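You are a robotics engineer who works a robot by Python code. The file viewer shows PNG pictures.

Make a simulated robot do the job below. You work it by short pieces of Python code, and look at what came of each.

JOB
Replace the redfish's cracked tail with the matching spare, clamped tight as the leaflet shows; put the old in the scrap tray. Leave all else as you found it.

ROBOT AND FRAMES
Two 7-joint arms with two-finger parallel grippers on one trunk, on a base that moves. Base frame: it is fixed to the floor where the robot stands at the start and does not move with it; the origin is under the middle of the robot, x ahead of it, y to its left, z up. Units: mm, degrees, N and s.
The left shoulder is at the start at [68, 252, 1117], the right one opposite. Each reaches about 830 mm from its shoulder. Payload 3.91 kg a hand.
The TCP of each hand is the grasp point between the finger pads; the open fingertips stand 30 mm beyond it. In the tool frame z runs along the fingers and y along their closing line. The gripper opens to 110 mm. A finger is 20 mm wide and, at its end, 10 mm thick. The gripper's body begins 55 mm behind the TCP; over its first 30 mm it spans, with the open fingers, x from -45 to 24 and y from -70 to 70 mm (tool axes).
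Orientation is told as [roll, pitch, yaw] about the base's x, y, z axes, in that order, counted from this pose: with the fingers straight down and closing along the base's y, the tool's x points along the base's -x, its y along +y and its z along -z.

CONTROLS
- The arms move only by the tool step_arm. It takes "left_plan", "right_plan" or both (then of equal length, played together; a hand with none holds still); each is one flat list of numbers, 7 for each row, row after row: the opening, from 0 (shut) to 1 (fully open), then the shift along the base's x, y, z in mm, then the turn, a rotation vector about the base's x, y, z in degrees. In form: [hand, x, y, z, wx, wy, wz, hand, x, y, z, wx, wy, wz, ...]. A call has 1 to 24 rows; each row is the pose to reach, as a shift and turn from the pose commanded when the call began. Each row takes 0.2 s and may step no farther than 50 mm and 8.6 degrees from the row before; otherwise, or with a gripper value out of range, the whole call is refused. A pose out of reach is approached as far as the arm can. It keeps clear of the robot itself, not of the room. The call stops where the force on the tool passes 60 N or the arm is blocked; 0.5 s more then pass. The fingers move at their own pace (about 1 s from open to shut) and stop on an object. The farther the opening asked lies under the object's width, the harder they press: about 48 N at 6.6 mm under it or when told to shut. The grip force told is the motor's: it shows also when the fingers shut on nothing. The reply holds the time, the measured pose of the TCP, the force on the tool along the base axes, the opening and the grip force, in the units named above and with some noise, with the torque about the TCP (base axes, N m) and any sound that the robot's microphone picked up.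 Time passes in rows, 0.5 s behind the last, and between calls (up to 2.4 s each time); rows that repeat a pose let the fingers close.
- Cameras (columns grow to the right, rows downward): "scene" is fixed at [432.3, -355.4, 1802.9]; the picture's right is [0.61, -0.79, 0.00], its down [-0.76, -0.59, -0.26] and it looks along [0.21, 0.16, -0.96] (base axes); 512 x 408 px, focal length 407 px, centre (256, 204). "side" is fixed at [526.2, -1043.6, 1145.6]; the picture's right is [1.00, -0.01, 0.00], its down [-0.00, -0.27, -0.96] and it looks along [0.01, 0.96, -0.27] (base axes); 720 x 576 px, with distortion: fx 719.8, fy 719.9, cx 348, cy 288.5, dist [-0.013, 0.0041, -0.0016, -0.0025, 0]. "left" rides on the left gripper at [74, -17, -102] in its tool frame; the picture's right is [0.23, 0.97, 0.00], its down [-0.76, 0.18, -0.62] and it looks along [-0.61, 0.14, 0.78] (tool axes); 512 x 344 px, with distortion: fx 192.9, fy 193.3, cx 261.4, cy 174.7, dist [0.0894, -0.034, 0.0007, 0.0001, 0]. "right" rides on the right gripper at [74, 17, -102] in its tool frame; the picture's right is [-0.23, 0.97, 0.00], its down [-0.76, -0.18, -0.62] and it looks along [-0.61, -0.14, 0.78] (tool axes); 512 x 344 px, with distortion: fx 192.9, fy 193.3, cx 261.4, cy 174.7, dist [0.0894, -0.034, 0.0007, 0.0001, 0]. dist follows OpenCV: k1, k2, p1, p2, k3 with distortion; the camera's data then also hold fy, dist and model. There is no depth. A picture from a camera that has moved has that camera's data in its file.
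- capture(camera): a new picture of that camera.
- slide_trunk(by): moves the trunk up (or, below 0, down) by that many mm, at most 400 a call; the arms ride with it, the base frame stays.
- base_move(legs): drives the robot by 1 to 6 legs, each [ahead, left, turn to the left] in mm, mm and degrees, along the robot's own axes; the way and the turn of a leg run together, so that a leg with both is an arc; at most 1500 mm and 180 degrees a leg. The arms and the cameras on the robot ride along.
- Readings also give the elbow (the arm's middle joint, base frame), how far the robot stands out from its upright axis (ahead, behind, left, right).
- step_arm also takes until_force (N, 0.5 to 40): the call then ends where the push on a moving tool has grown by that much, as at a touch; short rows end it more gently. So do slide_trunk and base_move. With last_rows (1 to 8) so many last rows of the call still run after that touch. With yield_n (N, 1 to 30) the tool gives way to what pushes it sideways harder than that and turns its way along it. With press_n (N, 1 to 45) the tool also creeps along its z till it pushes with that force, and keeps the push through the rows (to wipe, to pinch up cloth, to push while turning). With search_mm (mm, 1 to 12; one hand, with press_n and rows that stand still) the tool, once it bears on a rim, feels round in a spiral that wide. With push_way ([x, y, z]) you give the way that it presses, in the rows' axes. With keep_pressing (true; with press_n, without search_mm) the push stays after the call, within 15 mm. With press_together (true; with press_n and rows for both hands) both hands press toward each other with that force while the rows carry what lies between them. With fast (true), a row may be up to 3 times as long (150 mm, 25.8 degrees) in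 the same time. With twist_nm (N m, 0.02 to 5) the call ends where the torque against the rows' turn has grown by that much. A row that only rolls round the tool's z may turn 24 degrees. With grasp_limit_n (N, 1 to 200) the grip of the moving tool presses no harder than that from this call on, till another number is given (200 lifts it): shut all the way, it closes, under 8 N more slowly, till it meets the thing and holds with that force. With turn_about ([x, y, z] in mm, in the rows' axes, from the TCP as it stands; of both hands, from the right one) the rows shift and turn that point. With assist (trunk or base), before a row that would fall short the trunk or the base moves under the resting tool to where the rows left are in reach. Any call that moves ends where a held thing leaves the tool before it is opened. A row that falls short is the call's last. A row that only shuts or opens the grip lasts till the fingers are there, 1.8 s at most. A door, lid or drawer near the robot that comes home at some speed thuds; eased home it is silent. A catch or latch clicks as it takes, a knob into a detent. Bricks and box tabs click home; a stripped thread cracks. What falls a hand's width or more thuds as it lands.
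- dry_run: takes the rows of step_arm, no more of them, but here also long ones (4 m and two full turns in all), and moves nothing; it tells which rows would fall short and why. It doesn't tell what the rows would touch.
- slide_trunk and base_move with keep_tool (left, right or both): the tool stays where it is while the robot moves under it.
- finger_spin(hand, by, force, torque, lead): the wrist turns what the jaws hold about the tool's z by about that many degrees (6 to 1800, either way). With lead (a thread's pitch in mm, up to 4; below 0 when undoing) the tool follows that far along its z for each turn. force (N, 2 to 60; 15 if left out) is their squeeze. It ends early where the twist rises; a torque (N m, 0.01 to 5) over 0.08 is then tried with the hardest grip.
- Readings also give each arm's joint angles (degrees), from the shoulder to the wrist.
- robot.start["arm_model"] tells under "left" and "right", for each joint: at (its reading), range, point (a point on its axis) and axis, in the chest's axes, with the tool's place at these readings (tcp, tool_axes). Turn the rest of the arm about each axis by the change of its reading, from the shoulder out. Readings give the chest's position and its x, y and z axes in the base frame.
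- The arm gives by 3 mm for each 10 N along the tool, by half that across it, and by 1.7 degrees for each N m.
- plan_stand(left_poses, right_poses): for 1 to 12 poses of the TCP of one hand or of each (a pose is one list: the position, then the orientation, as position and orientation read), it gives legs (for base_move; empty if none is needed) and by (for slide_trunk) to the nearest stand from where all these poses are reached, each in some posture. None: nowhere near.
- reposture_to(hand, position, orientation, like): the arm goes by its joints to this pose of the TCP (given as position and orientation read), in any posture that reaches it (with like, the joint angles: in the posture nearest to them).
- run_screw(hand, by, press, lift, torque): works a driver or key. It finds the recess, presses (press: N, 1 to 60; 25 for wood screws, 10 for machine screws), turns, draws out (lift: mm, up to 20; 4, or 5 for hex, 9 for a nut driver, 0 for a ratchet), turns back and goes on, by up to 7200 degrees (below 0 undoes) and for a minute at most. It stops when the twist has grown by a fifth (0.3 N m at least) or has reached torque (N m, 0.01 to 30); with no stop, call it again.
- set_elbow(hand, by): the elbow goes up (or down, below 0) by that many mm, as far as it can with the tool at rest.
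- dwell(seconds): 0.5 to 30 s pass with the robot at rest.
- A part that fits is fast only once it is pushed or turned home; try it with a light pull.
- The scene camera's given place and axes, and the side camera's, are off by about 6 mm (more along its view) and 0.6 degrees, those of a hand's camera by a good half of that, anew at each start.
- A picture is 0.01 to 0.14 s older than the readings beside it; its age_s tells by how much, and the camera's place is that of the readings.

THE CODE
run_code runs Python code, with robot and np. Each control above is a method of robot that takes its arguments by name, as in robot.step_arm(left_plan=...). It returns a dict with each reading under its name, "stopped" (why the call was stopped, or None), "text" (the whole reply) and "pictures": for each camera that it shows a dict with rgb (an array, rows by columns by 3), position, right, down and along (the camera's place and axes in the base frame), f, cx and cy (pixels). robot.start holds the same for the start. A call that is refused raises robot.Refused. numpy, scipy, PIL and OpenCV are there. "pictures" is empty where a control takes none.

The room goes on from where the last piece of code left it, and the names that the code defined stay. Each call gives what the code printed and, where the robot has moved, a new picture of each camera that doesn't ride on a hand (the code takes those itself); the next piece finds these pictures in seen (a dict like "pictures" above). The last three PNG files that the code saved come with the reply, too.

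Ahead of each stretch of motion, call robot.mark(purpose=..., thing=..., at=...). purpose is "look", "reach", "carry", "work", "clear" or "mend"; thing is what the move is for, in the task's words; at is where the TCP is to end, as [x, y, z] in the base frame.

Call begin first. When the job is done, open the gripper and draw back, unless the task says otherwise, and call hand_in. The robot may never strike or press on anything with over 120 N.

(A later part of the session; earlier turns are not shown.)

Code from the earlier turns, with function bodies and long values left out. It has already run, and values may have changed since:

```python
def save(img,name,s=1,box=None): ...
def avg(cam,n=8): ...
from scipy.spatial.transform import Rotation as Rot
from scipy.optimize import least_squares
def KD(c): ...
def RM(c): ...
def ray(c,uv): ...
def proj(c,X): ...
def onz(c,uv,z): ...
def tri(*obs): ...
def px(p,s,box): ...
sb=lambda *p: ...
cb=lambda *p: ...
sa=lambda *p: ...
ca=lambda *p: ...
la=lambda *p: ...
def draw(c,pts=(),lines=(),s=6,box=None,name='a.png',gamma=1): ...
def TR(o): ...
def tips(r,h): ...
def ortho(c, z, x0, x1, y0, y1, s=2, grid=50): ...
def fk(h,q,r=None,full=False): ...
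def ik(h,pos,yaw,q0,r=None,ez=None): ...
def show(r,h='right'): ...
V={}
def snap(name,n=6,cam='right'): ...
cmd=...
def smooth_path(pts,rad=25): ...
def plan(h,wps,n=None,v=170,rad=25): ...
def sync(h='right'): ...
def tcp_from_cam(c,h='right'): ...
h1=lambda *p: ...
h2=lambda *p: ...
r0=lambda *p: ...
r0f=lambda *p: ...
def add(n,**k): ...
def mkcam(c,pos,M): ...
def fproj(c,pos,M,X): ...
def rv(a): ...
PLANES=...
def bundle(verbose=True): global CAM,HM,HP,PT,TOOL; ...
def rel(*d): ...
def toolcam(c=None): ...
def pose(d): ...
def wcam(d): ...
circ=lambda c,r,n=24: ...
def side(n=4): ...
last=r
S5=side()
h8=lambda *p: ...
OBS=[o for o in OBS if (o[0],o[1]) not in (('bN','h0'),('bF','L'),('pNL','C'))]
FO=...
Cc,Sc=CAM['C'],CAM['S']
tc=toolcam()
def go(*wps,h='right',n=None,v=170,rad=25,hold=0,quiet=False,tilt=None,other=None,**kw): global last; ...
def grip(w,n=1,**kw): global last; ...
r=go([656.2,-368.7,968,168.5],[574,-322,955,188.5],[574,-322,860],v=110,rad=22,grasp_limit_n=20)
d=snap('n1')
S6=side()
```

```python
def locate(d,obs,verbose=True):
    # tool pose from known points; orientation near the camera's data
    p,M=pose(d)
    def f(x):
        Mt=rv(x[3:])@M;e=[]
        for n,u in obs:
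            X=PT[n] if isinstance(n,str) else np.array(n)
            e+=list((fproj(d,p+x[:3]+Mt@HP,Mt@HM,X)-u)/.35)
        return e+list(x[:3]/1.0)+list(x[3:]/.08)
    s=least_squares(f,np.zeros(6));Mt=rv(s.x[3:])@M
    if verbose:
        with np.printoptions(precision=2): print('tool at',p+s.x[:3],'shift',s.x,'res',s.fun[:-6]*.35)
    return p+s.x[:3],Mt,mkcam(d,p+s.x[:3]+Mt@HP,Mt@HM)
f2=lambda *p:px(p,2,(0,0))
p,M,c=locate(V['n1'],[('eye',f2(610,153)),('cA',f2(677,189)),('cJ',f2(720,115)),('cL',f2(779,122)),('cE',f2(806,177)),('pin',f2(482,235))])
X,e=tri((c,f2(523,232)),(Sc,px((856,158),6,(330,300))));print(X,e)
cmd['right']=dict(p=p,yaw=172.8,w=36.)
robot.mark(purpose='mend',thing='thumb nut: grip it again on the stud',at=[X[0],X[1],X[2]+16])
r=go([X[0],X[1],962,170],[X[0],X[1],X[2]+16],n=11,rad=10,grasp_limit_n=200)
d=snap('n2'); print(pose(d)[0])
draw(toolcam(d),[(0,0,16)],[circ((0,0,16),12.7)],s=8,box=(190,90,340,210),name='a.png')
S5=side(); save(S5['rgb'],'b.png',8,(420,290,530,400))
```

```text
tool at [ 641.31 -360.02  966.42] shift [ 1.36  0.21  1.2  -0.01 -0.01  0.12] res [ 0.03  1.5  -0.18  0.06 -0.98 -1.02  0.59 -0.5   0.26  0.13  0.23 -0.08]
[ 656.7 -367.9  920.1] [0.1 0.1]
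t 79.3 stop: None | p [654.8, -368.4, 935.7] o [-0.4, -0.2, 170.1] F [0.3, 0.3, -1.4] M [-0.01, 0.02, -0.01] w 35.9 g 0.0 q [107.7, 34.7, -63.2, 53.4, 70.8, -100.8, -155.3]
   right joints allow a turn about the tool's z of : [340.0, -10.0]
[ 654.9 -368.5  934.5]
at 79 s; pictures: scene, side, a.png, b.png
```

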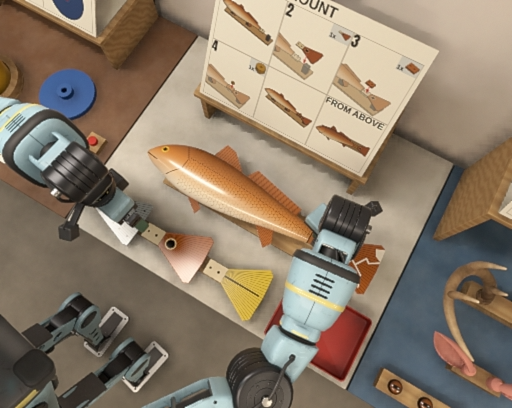

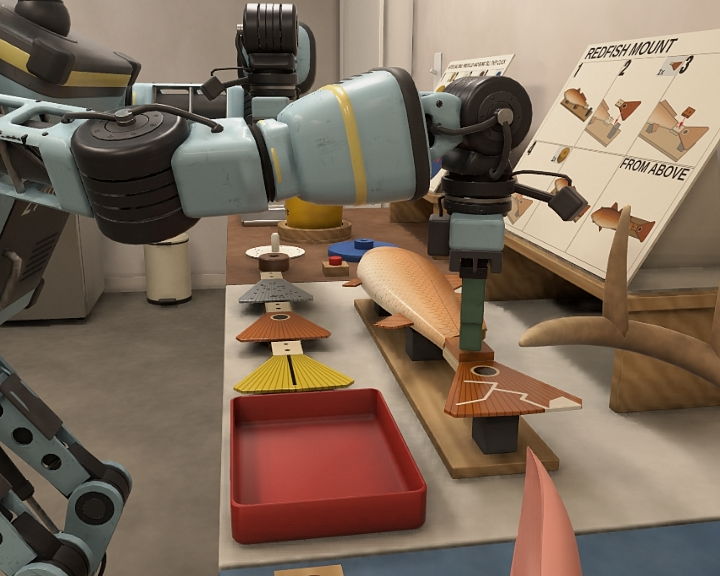

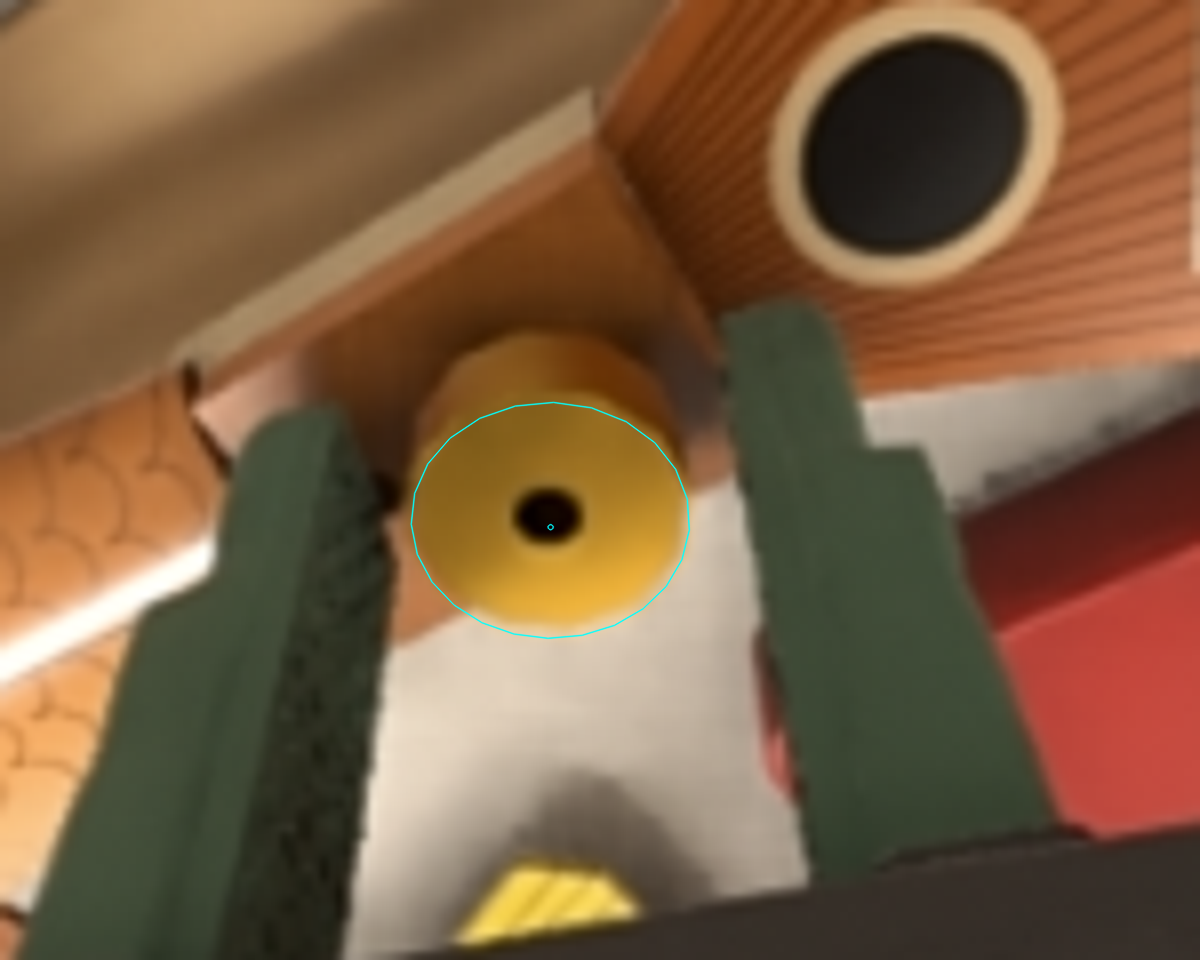

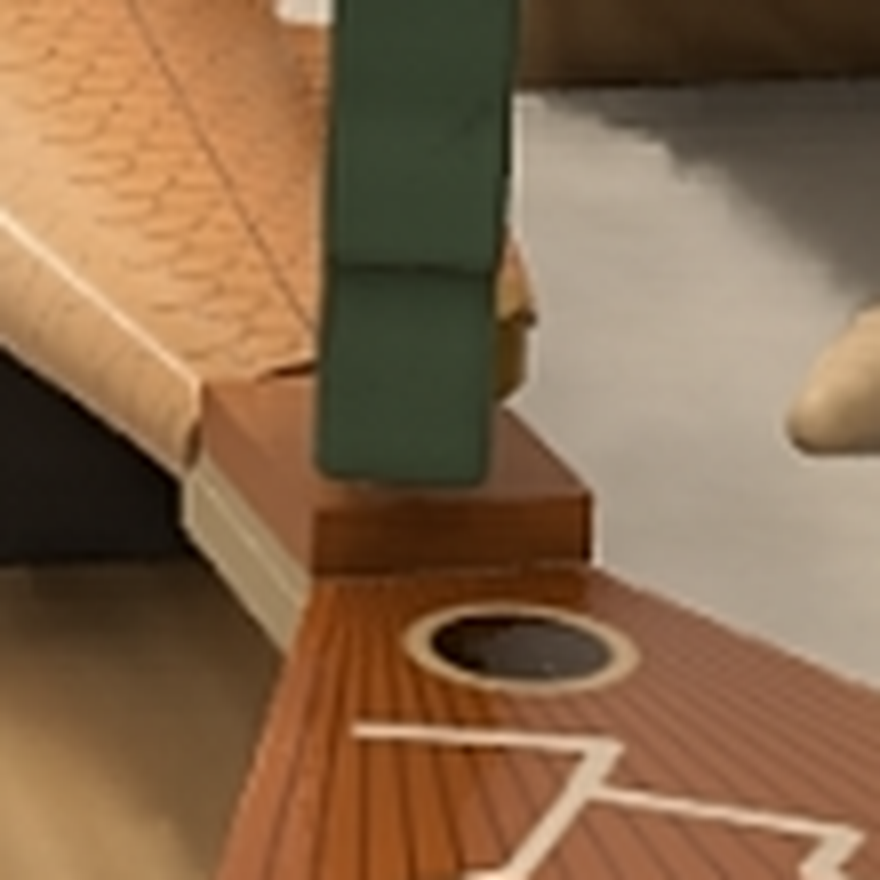

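```python
cmd['right']['p']+=[-1.2,0,-.6]
cmd['right']['w']=0
r=go(rel(1.2,0,0),n=1,hold=3)
r=go(rel(0,0,14),n=4,until_force=6)
d=snap('n3'); print(pose(d)[0])
draw(toolcam(d),[(0,0,16)],[circ((0,0,16),12.7)],s=8,box=(190,90,340,210),name='a.png')
S5=side(); save(S5['rgb'],'b.png',8,(420,290,530,400))
```

```text
t 80.2 stop: None | p [655.5, -369.1, 935.5] o [-0.4, -0.2, 170.1] F [-1.1, -0.8, 1.0] M [0.0, 0.01, 0.0] w 24.6 g 48.0 q [107.8, 34.5, -63.3, 52.7, 70.7, -100.7, -155.7]
   left_mean force : [0.01, -0.05, 0.33]
   right_mean force : [-0.79, -0.47, 0.22]
   right joints allow a turn about the tool's z of : [340.0, -10.0]
!! commanded pose must be re-measured
t 81.3 stop: stopped in row 3 (right hand): the force on the tool changed by as much as was asked; the commanded pose now lies on the row's line, as far along as the tool got | p [655.9, -368.9, 935.5] o [-0.4, -0.3, 170.1] F [-1.1, -1.2, -0.4] M [-0.02, 0.01, -0.03] w 24.6 g 48.0 q [107.9, 34.3, -63.2, 52.4, 70.6, -100.9, -155.8]
   right joints allow a turn about the tool's z of : [340.0, -10.0]
   stopped in row 3 (right hand) : the force on the tool changed by as much as was asked; the commanded pose now lies on the row's line, as far along as the tool got
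[ 655.7 -368.7  935. ]
at 81 s; pictures: scene, side, a.png, b.png
```

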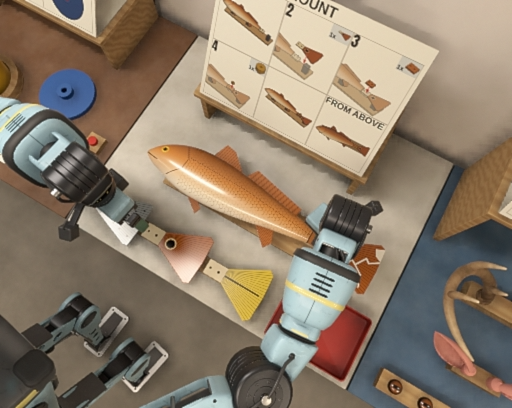

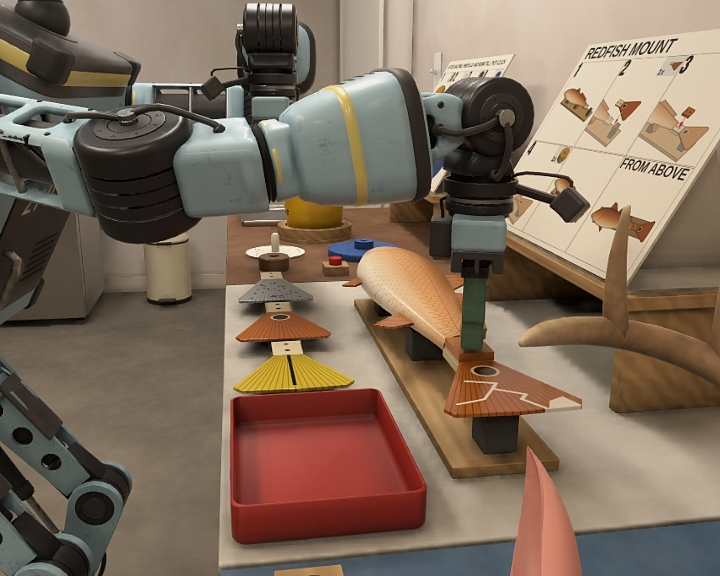

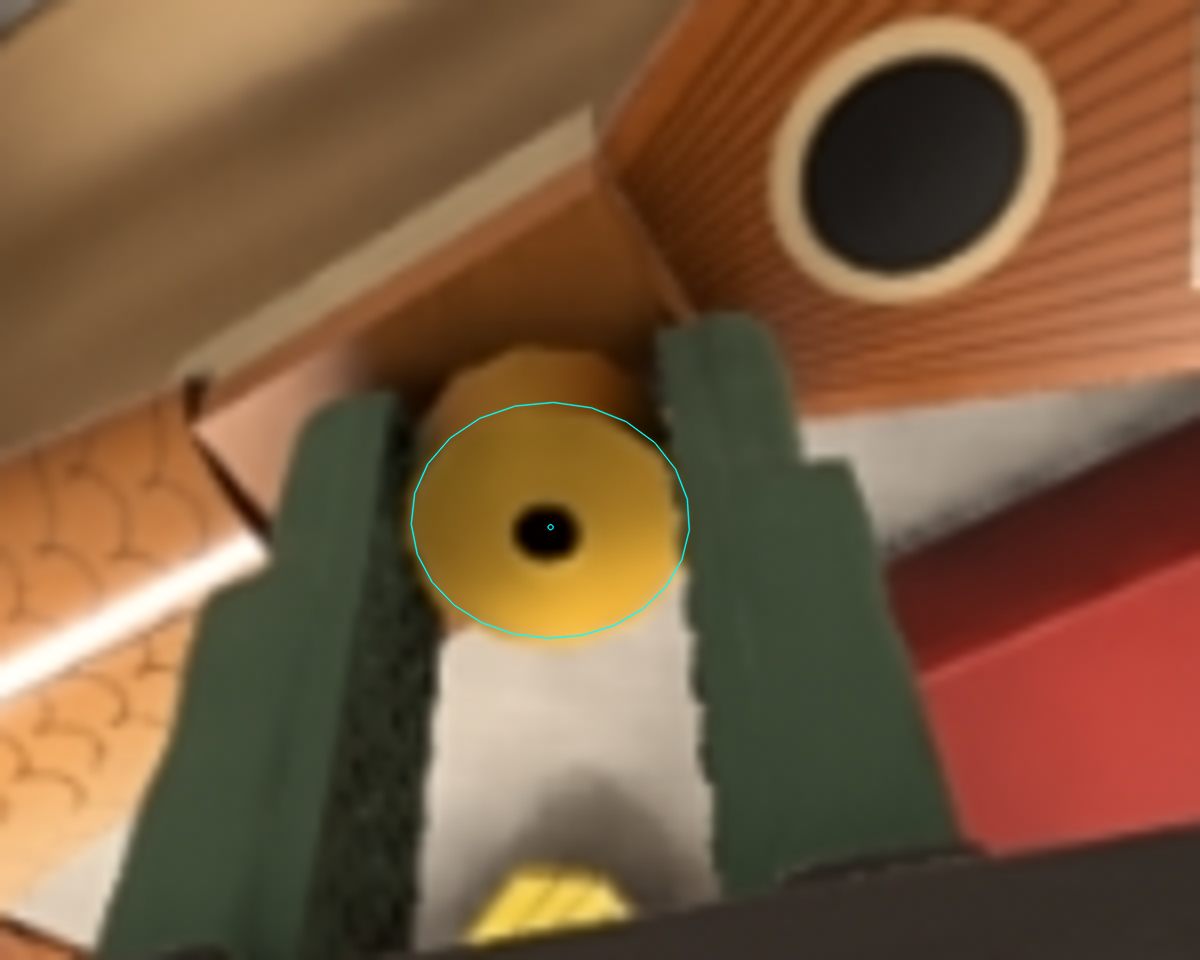

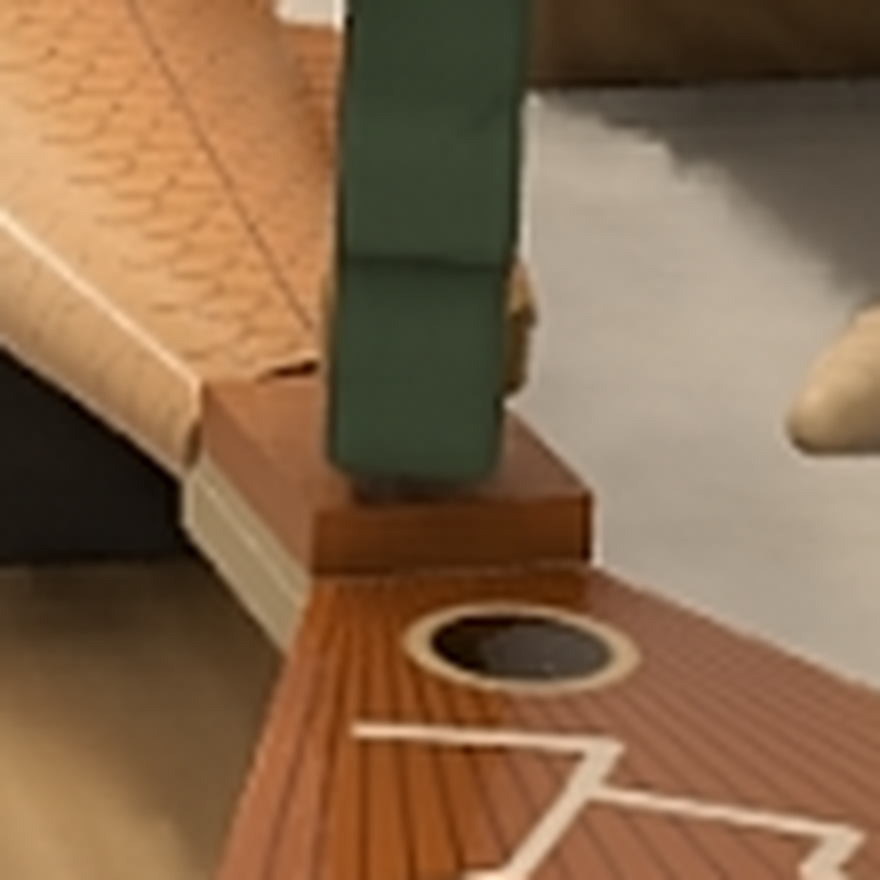

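```python
robot.mark(purpose='work',thing='thumb nut: unscrew the last thread',at=[657,-368,941])
r=robot.finger_spin(hand='right',by=-480,force=45,lead=-0.8);last=r;show(r)
d=snap('n4'); print(pose(d)[0])
draw(toolcam(d),[(0,0,16)],[circ((0,0,16),12.7)],s=8,box=(190,90,340,210),name='a.png')
S5=side(); save(S5['rgb'],'b.png',8,(420,290,530,400))
```

```text
t 91.0 stop: it has come off its thread and is still held | p [656.3, -369.6, 940.6] o [-0.1, -0.3, 160.2] F [-0.4, 0.4, -0.5] M [0.01, 0.0, -0.02] w 24.7 g 48.4 q [105.6, 32.6, -55.8, 51.8, 64.4, -103.9, -147.3]
   fingers rolled : -170.0
   strokes : 2
[ 657.  -368.3  938.8]
at 91 s; pictures: scene, side, a.png, b.png
```

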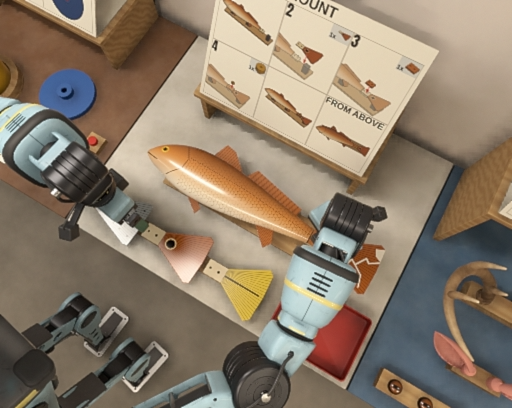

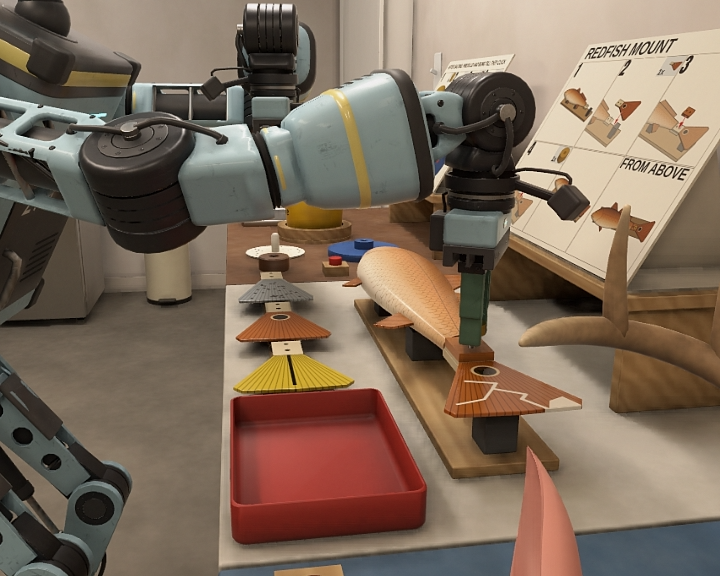

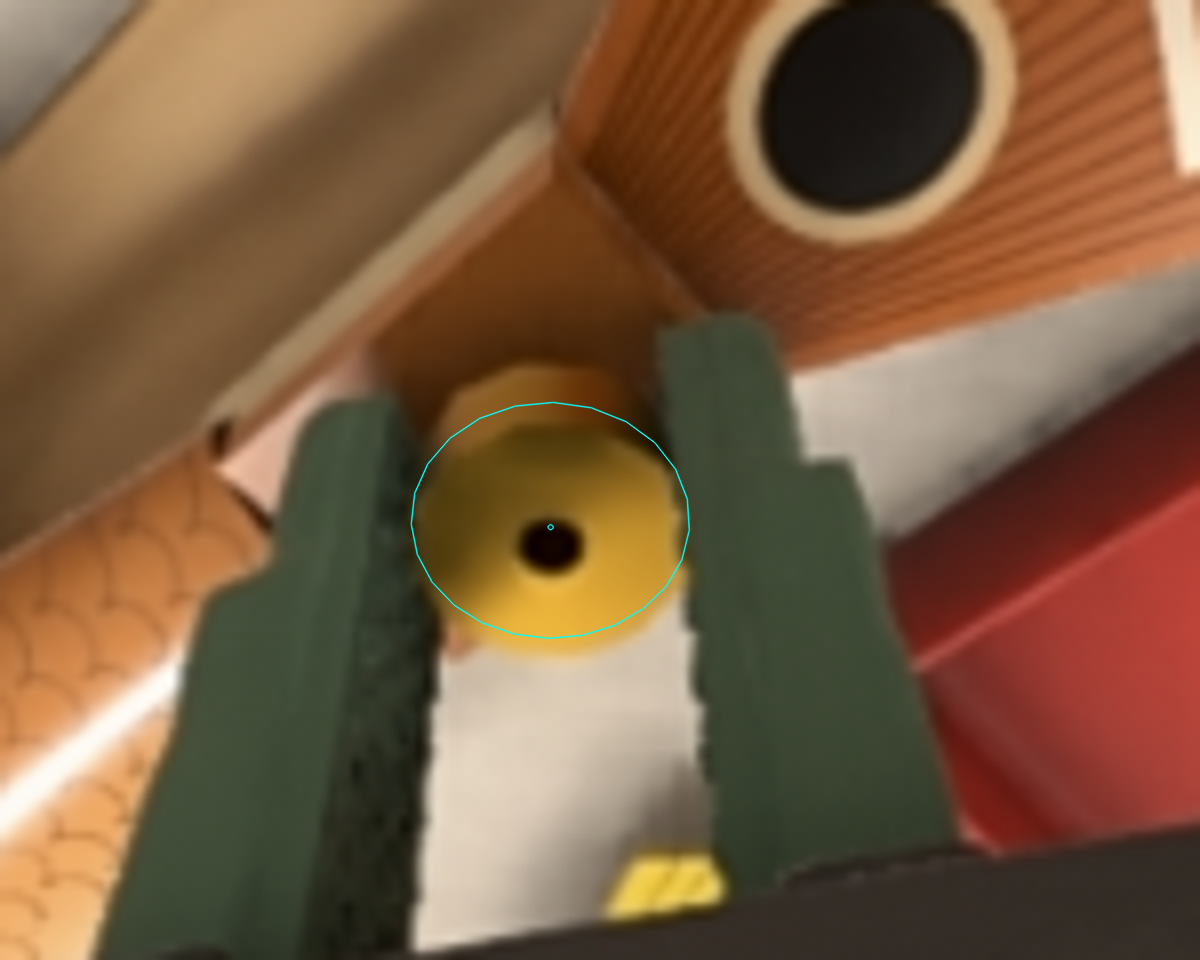

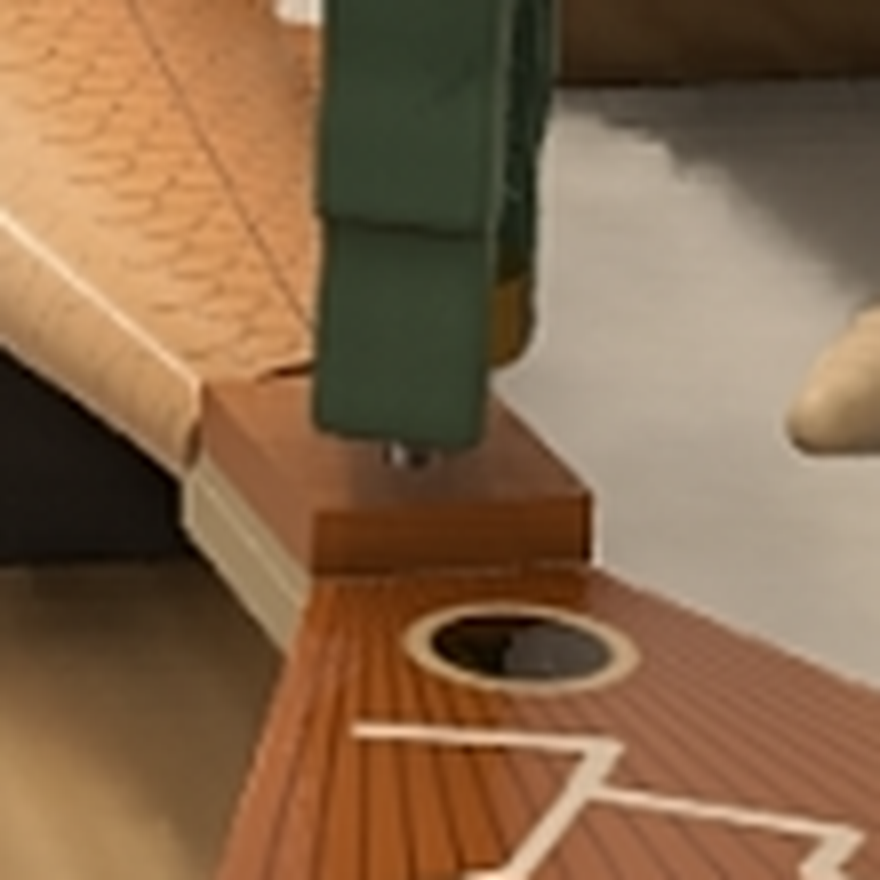

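```python
cmd['right']=dict(p=np.array([657.6,-368.8,939.2]),yaw=160.2,w=0.)
robot.mark(purpose='carry',thing='thumb nut, to a clear spot on the table',at=[574,-322,853])
r=go(rel(0,0,18),n=4,until_force=8)
d=snap('n5'); S7=side(8); save(S7['rgb'],'c.png',10,(430,290,520,380))
if not r['stopped'] and r['right_gripper_width']>22:
    r=go([657.6,-368.8,964,160.2],[575,-322,955,188.5],[575,-322,860],v=110,rad=22,tilt=(-.15,-.2))
    d=snap('n6');print(pose(d)[0]);save(d['rgb'],'a.png',2)
    S6=side();save(S6['rgb'],'b.png',6,(330,300,520,440))
```

```text
t 92.4 stop: None | p [656.0, -370.4, 958.1] o [-0.1, -0.3, 160.2] F [0.5, -0.5, -0.7] M [0.0, -0.02, 0.01] w 24.7 g 47.7 q [107.4, 32.4, -55.5, 51.5, 64.5, -105.8, -147.4]
   right joints allow a turn about the tool's z of : [320.0, -20.0]
t 95.7 stop: None | p [574.3, -323.0, 862.3] o [-0.1, 0.0, -171.4] F [0.1, 0.3, -0.8] M [-0.01, 0.01, -0.03] w 24.7 g 47.7 q [97.1, 46.3, -68.4, 84.3, 75.0, -94.2, -154.0]
   right joints allow a turn about the tool's z of : [330.0, -20.0]
[ 573.4 -322.8  861.4]
at 96 s; pictures: scene, side, c.png, a.png, b.png
```

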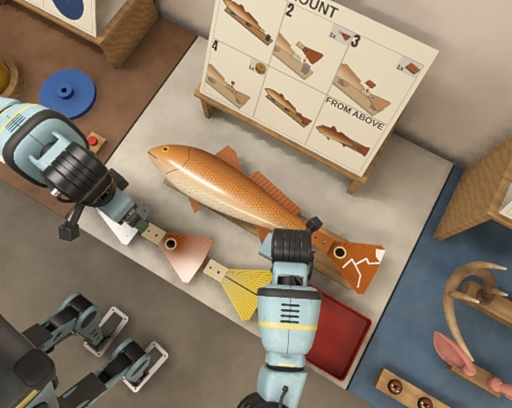

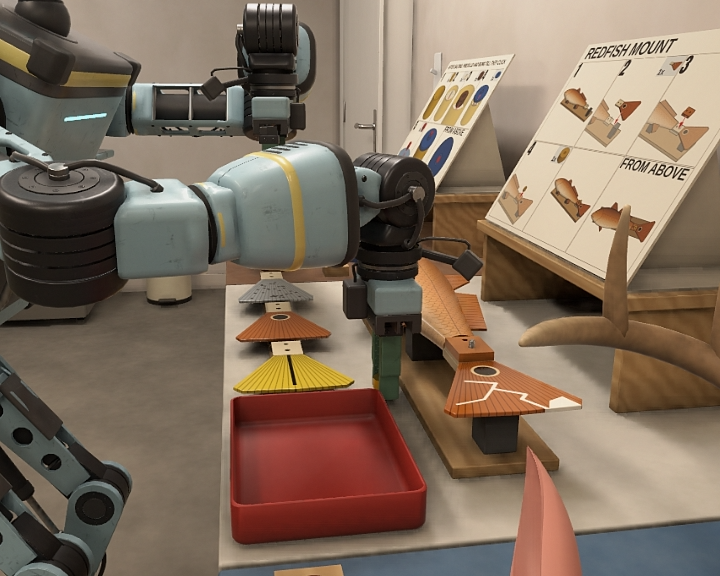

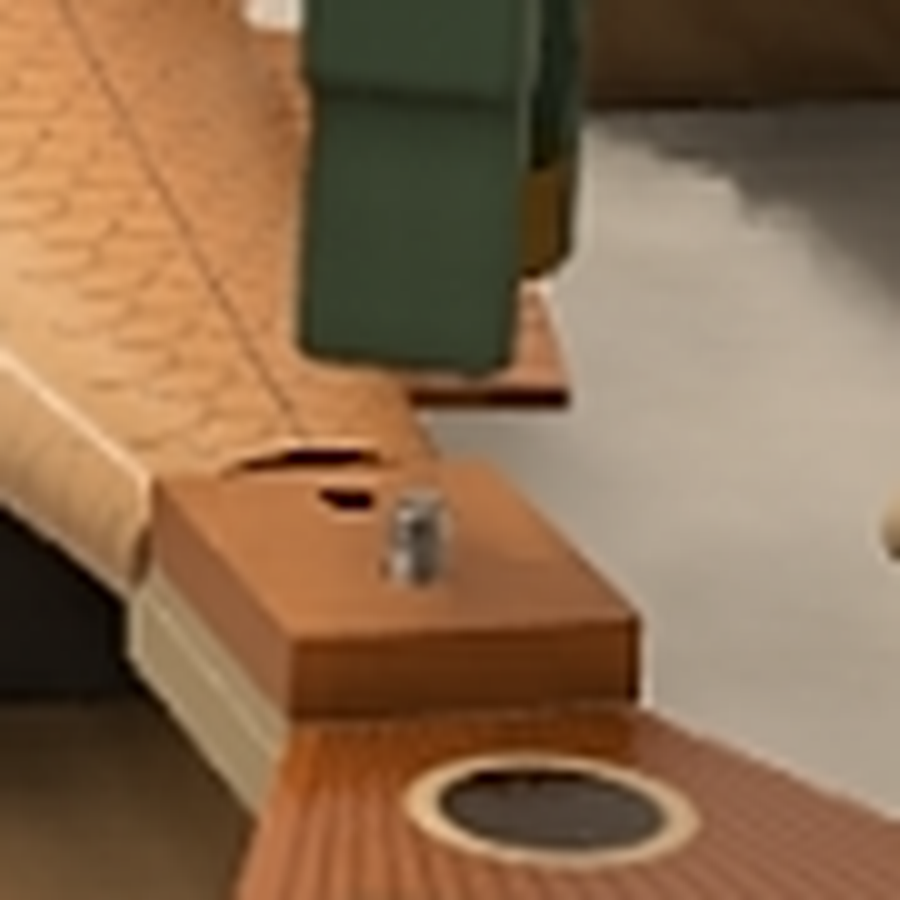

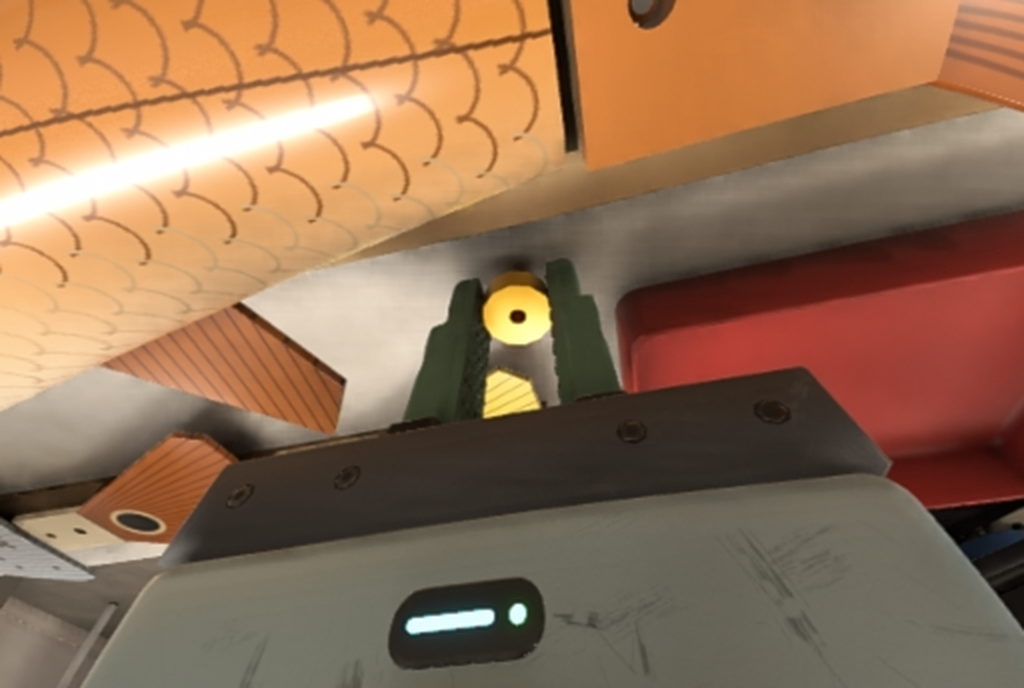

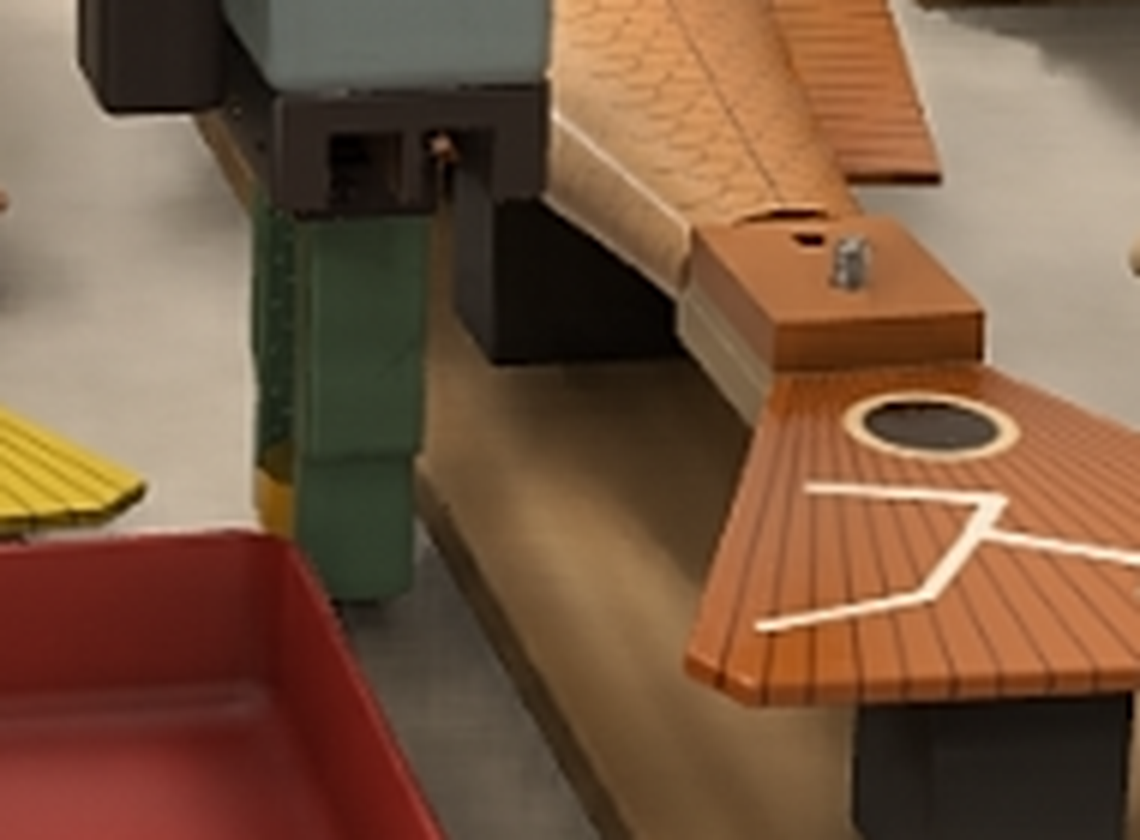

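```python
def lin(d,n,**kw):
    global last
    w=cmd['right']['w']/110;rows=[]
    for i in range(1,n+1): rows+=[w,*(np.array(d,float)*i/n).tolist(),0,0,0]
    r=robot.step_arm(right_plan=rows,**kw);last=r;show(r)
    if not r['stopped']: cmd['right']['p']=cmd['right']['p']+np.array(d,float)
    return r
S8=side(12)
r=lin((0,0,-13),7,until_force=3)
d=snap('n7');print(pose(d)[0])
if r['stopped']:
    robot.mark(purpose='clear',thing='thumb nut',at=[574,-322,950])
    r=grip(35)
d=snap('n8');print(pose(d)[0])
draw(toolcam(d),[(0,0,16)],[circ((0,0,16),12.7)],s=8,box=(190,90,340,210),name='a.png')
```

```text
t 97.9 stop: stopped in row 7 (right hand): the force on the tool changed by as much as was asked; the commanded pose now lies on the row's line, as far along as the tool got | p [574.0, -321.8, 850.4] o [-0.1, 0.0, -171.4] F [0.0, 0.1, 0.7] M [0.01, -0.01, 0.0] w 24.7 g 47.9 q [96.1, 46.1, -68.6, 83.7, 74.3, -93.0, -154.3]
   right joints allow a turn about the tool's z of : [340.0, -20.0]
   stopped in row 7 (right hand) : the force on the tool changed by as much as was asked; the commanded pose now lies on the row's line, as far along as the tool got
[ 573.4 -322.2  849. ]
t 98.4 stop: None | p [574.0, -321.8, 850.3] o [-0.1, 0.0, -171.4] F [-0.3, 1.1, 0.9] M [0.01, 0.0, -0.01] w 35.0 g 0.0 q [96.1, 46.1, -68.6, 83.7, 74.3, -93.0, -154.3]
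   left_mean force : [-0.13, 0.25, 0.37]
   right_mean force : [-0.4, -0.11, 0.24]
   right joints allow a turn about the tool's z of : [340.0, -20.0]
[ 573.4 -322.1  849. ]
at 98 s; pictures: scene, side, a.png
```

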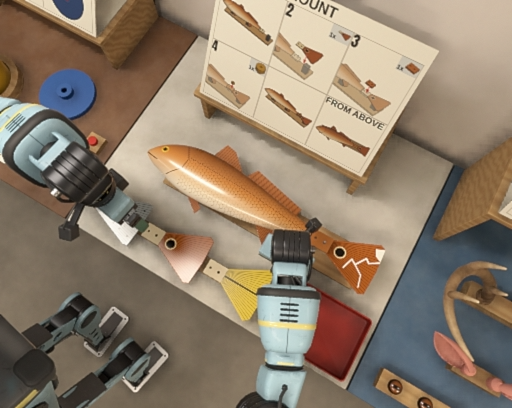

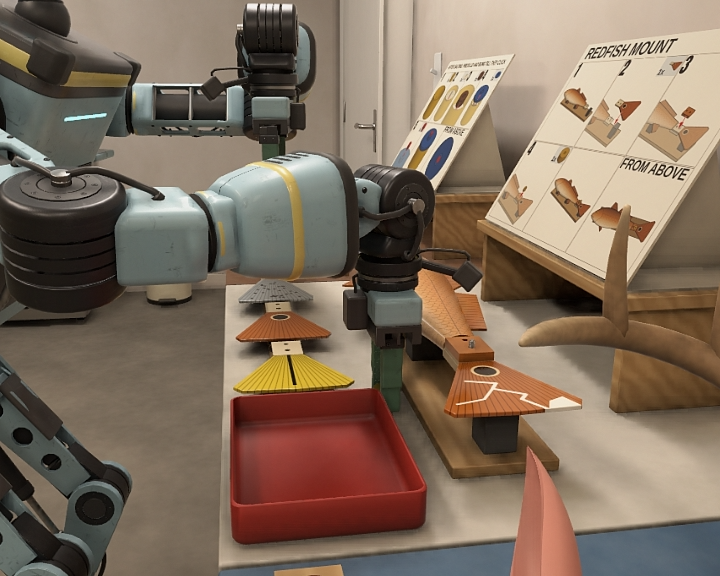

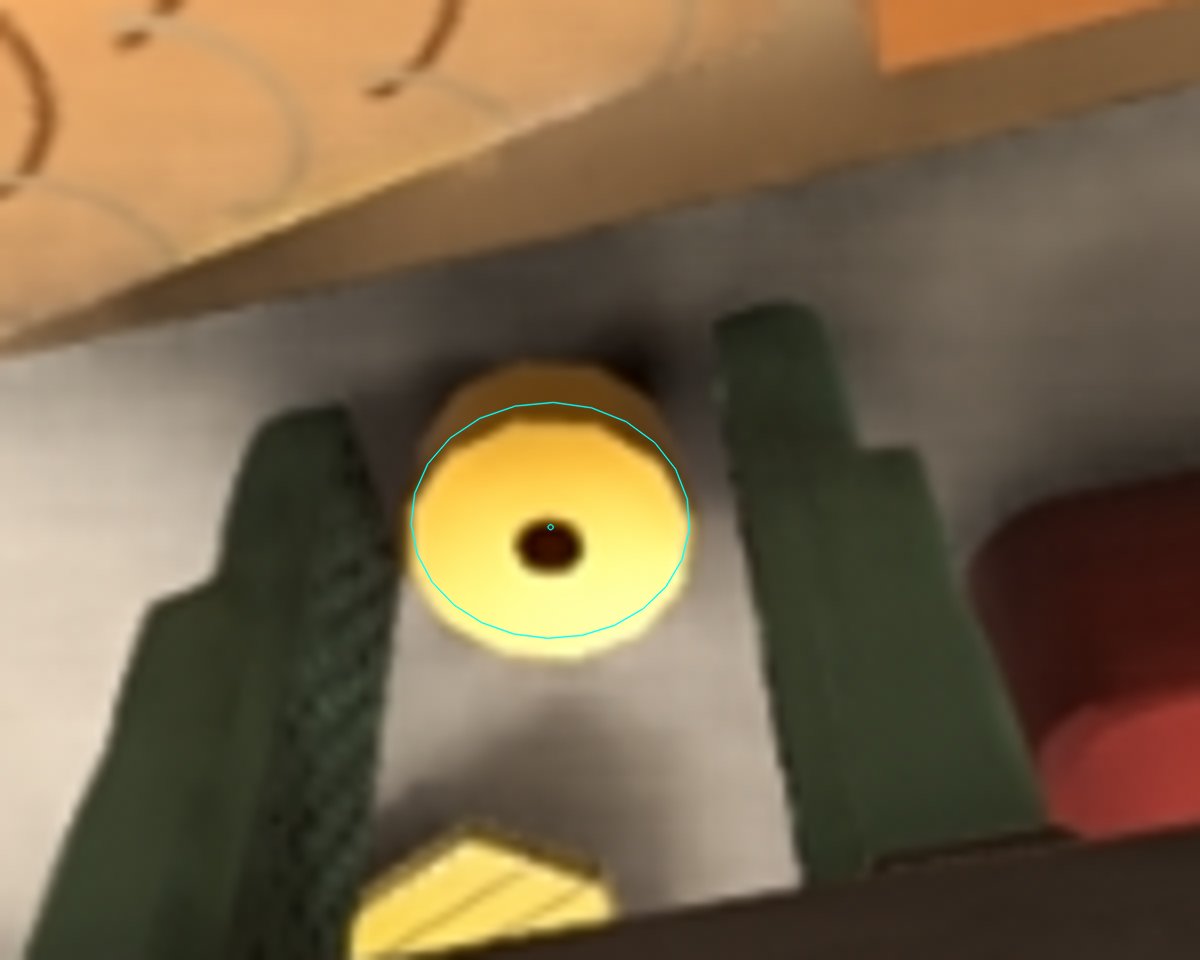

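```python
cmd['right']['p']=np.array([574.2,-322,849.3]); NUTSPOT=cmd['right']['p'].copy()
robot.mark(purpose='reach',thing='clamp plate',at=[655,-360.5,921.5])
r=go([574.2,-322,962,188.5,35],[655.1,-360.5,958,98.5,48],[655.1,-360.5,940],v=190,rad=25)
d=snap('p1',8);print(pose(d)[0]);save(d['rgb'],'a.png',2)
draw(wcam(d),[PT[k] for k in PLANES[0]+PLANES[1]],s=7,box=(170,0,350,180),name='b.png')
```

```text
Traceback (most recent call last):
  File "code24", line 4, in <module>
    r=go([574.2,-322,962,188.5,35],[655.1,-360.5,958,98.5,48],[655.1,-360.5,940],v=190,rad=25)
  File "code18", line 14, in go
    r=robot.step_arm(**args,**kw)
Refused: row 7 steps farther than a row can; nothing moved
at 98 s; pictures: scene, side
```

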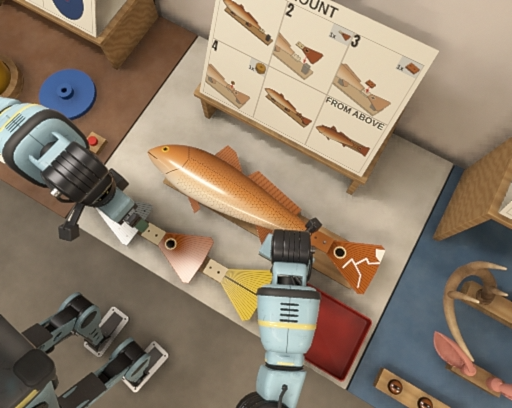

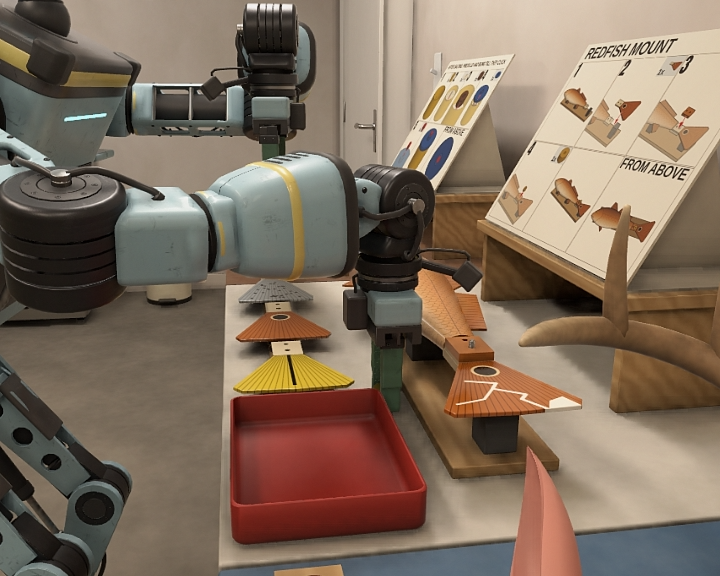

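```python
_plan=plan
def plan(h,wps,n=None,v=170,rad=25):
    rows,Q=_plan(h,wps,n,v,rad)
    while len(rows)<24:
        D=np.diff(np.vstack([np.zeros(7),rows]),axis=0)
        if np.linalg.norm(D[:,1:4],axis=1).max()<49 and np.abs(D[:,6]).max()<8.4: break
        rows,Q=_plan(h,wps,len(rows)+1,v,rad)
    return rows,Q
r=go([574.2,-322,962,188.5,35],[655.1,-360.5,958,98.5,48],[655.1,-360.5,940],v=190,rad=25)
d=snap('p1',8);print(pose(d)[0]);save(d['rgb'],'a.png',2)
draw(wcam(d),[PT[k] for k in PLANES[0]+PLANES[1]],s=7,box=(170,0,350,180),name='b.png')
```

```text
t 102.9 stop: None | p [656.9, -362.2, 941.4] o [0.0, 0.3, 98.6] F [-0.6, 0.6, 0.8] M [0.0, 0.0, 0.01] w 46.6 g 0.0 q [107.3, 33.4, -61.0, 53.5, 68.4, -102.4, -83.2]
   right joints allow a turn about the tool's z of : [260.0, -90.0]
[ 655.6 -360.3  939.9]
at 103 s; pictures: scene, side, a.png, b.png
```

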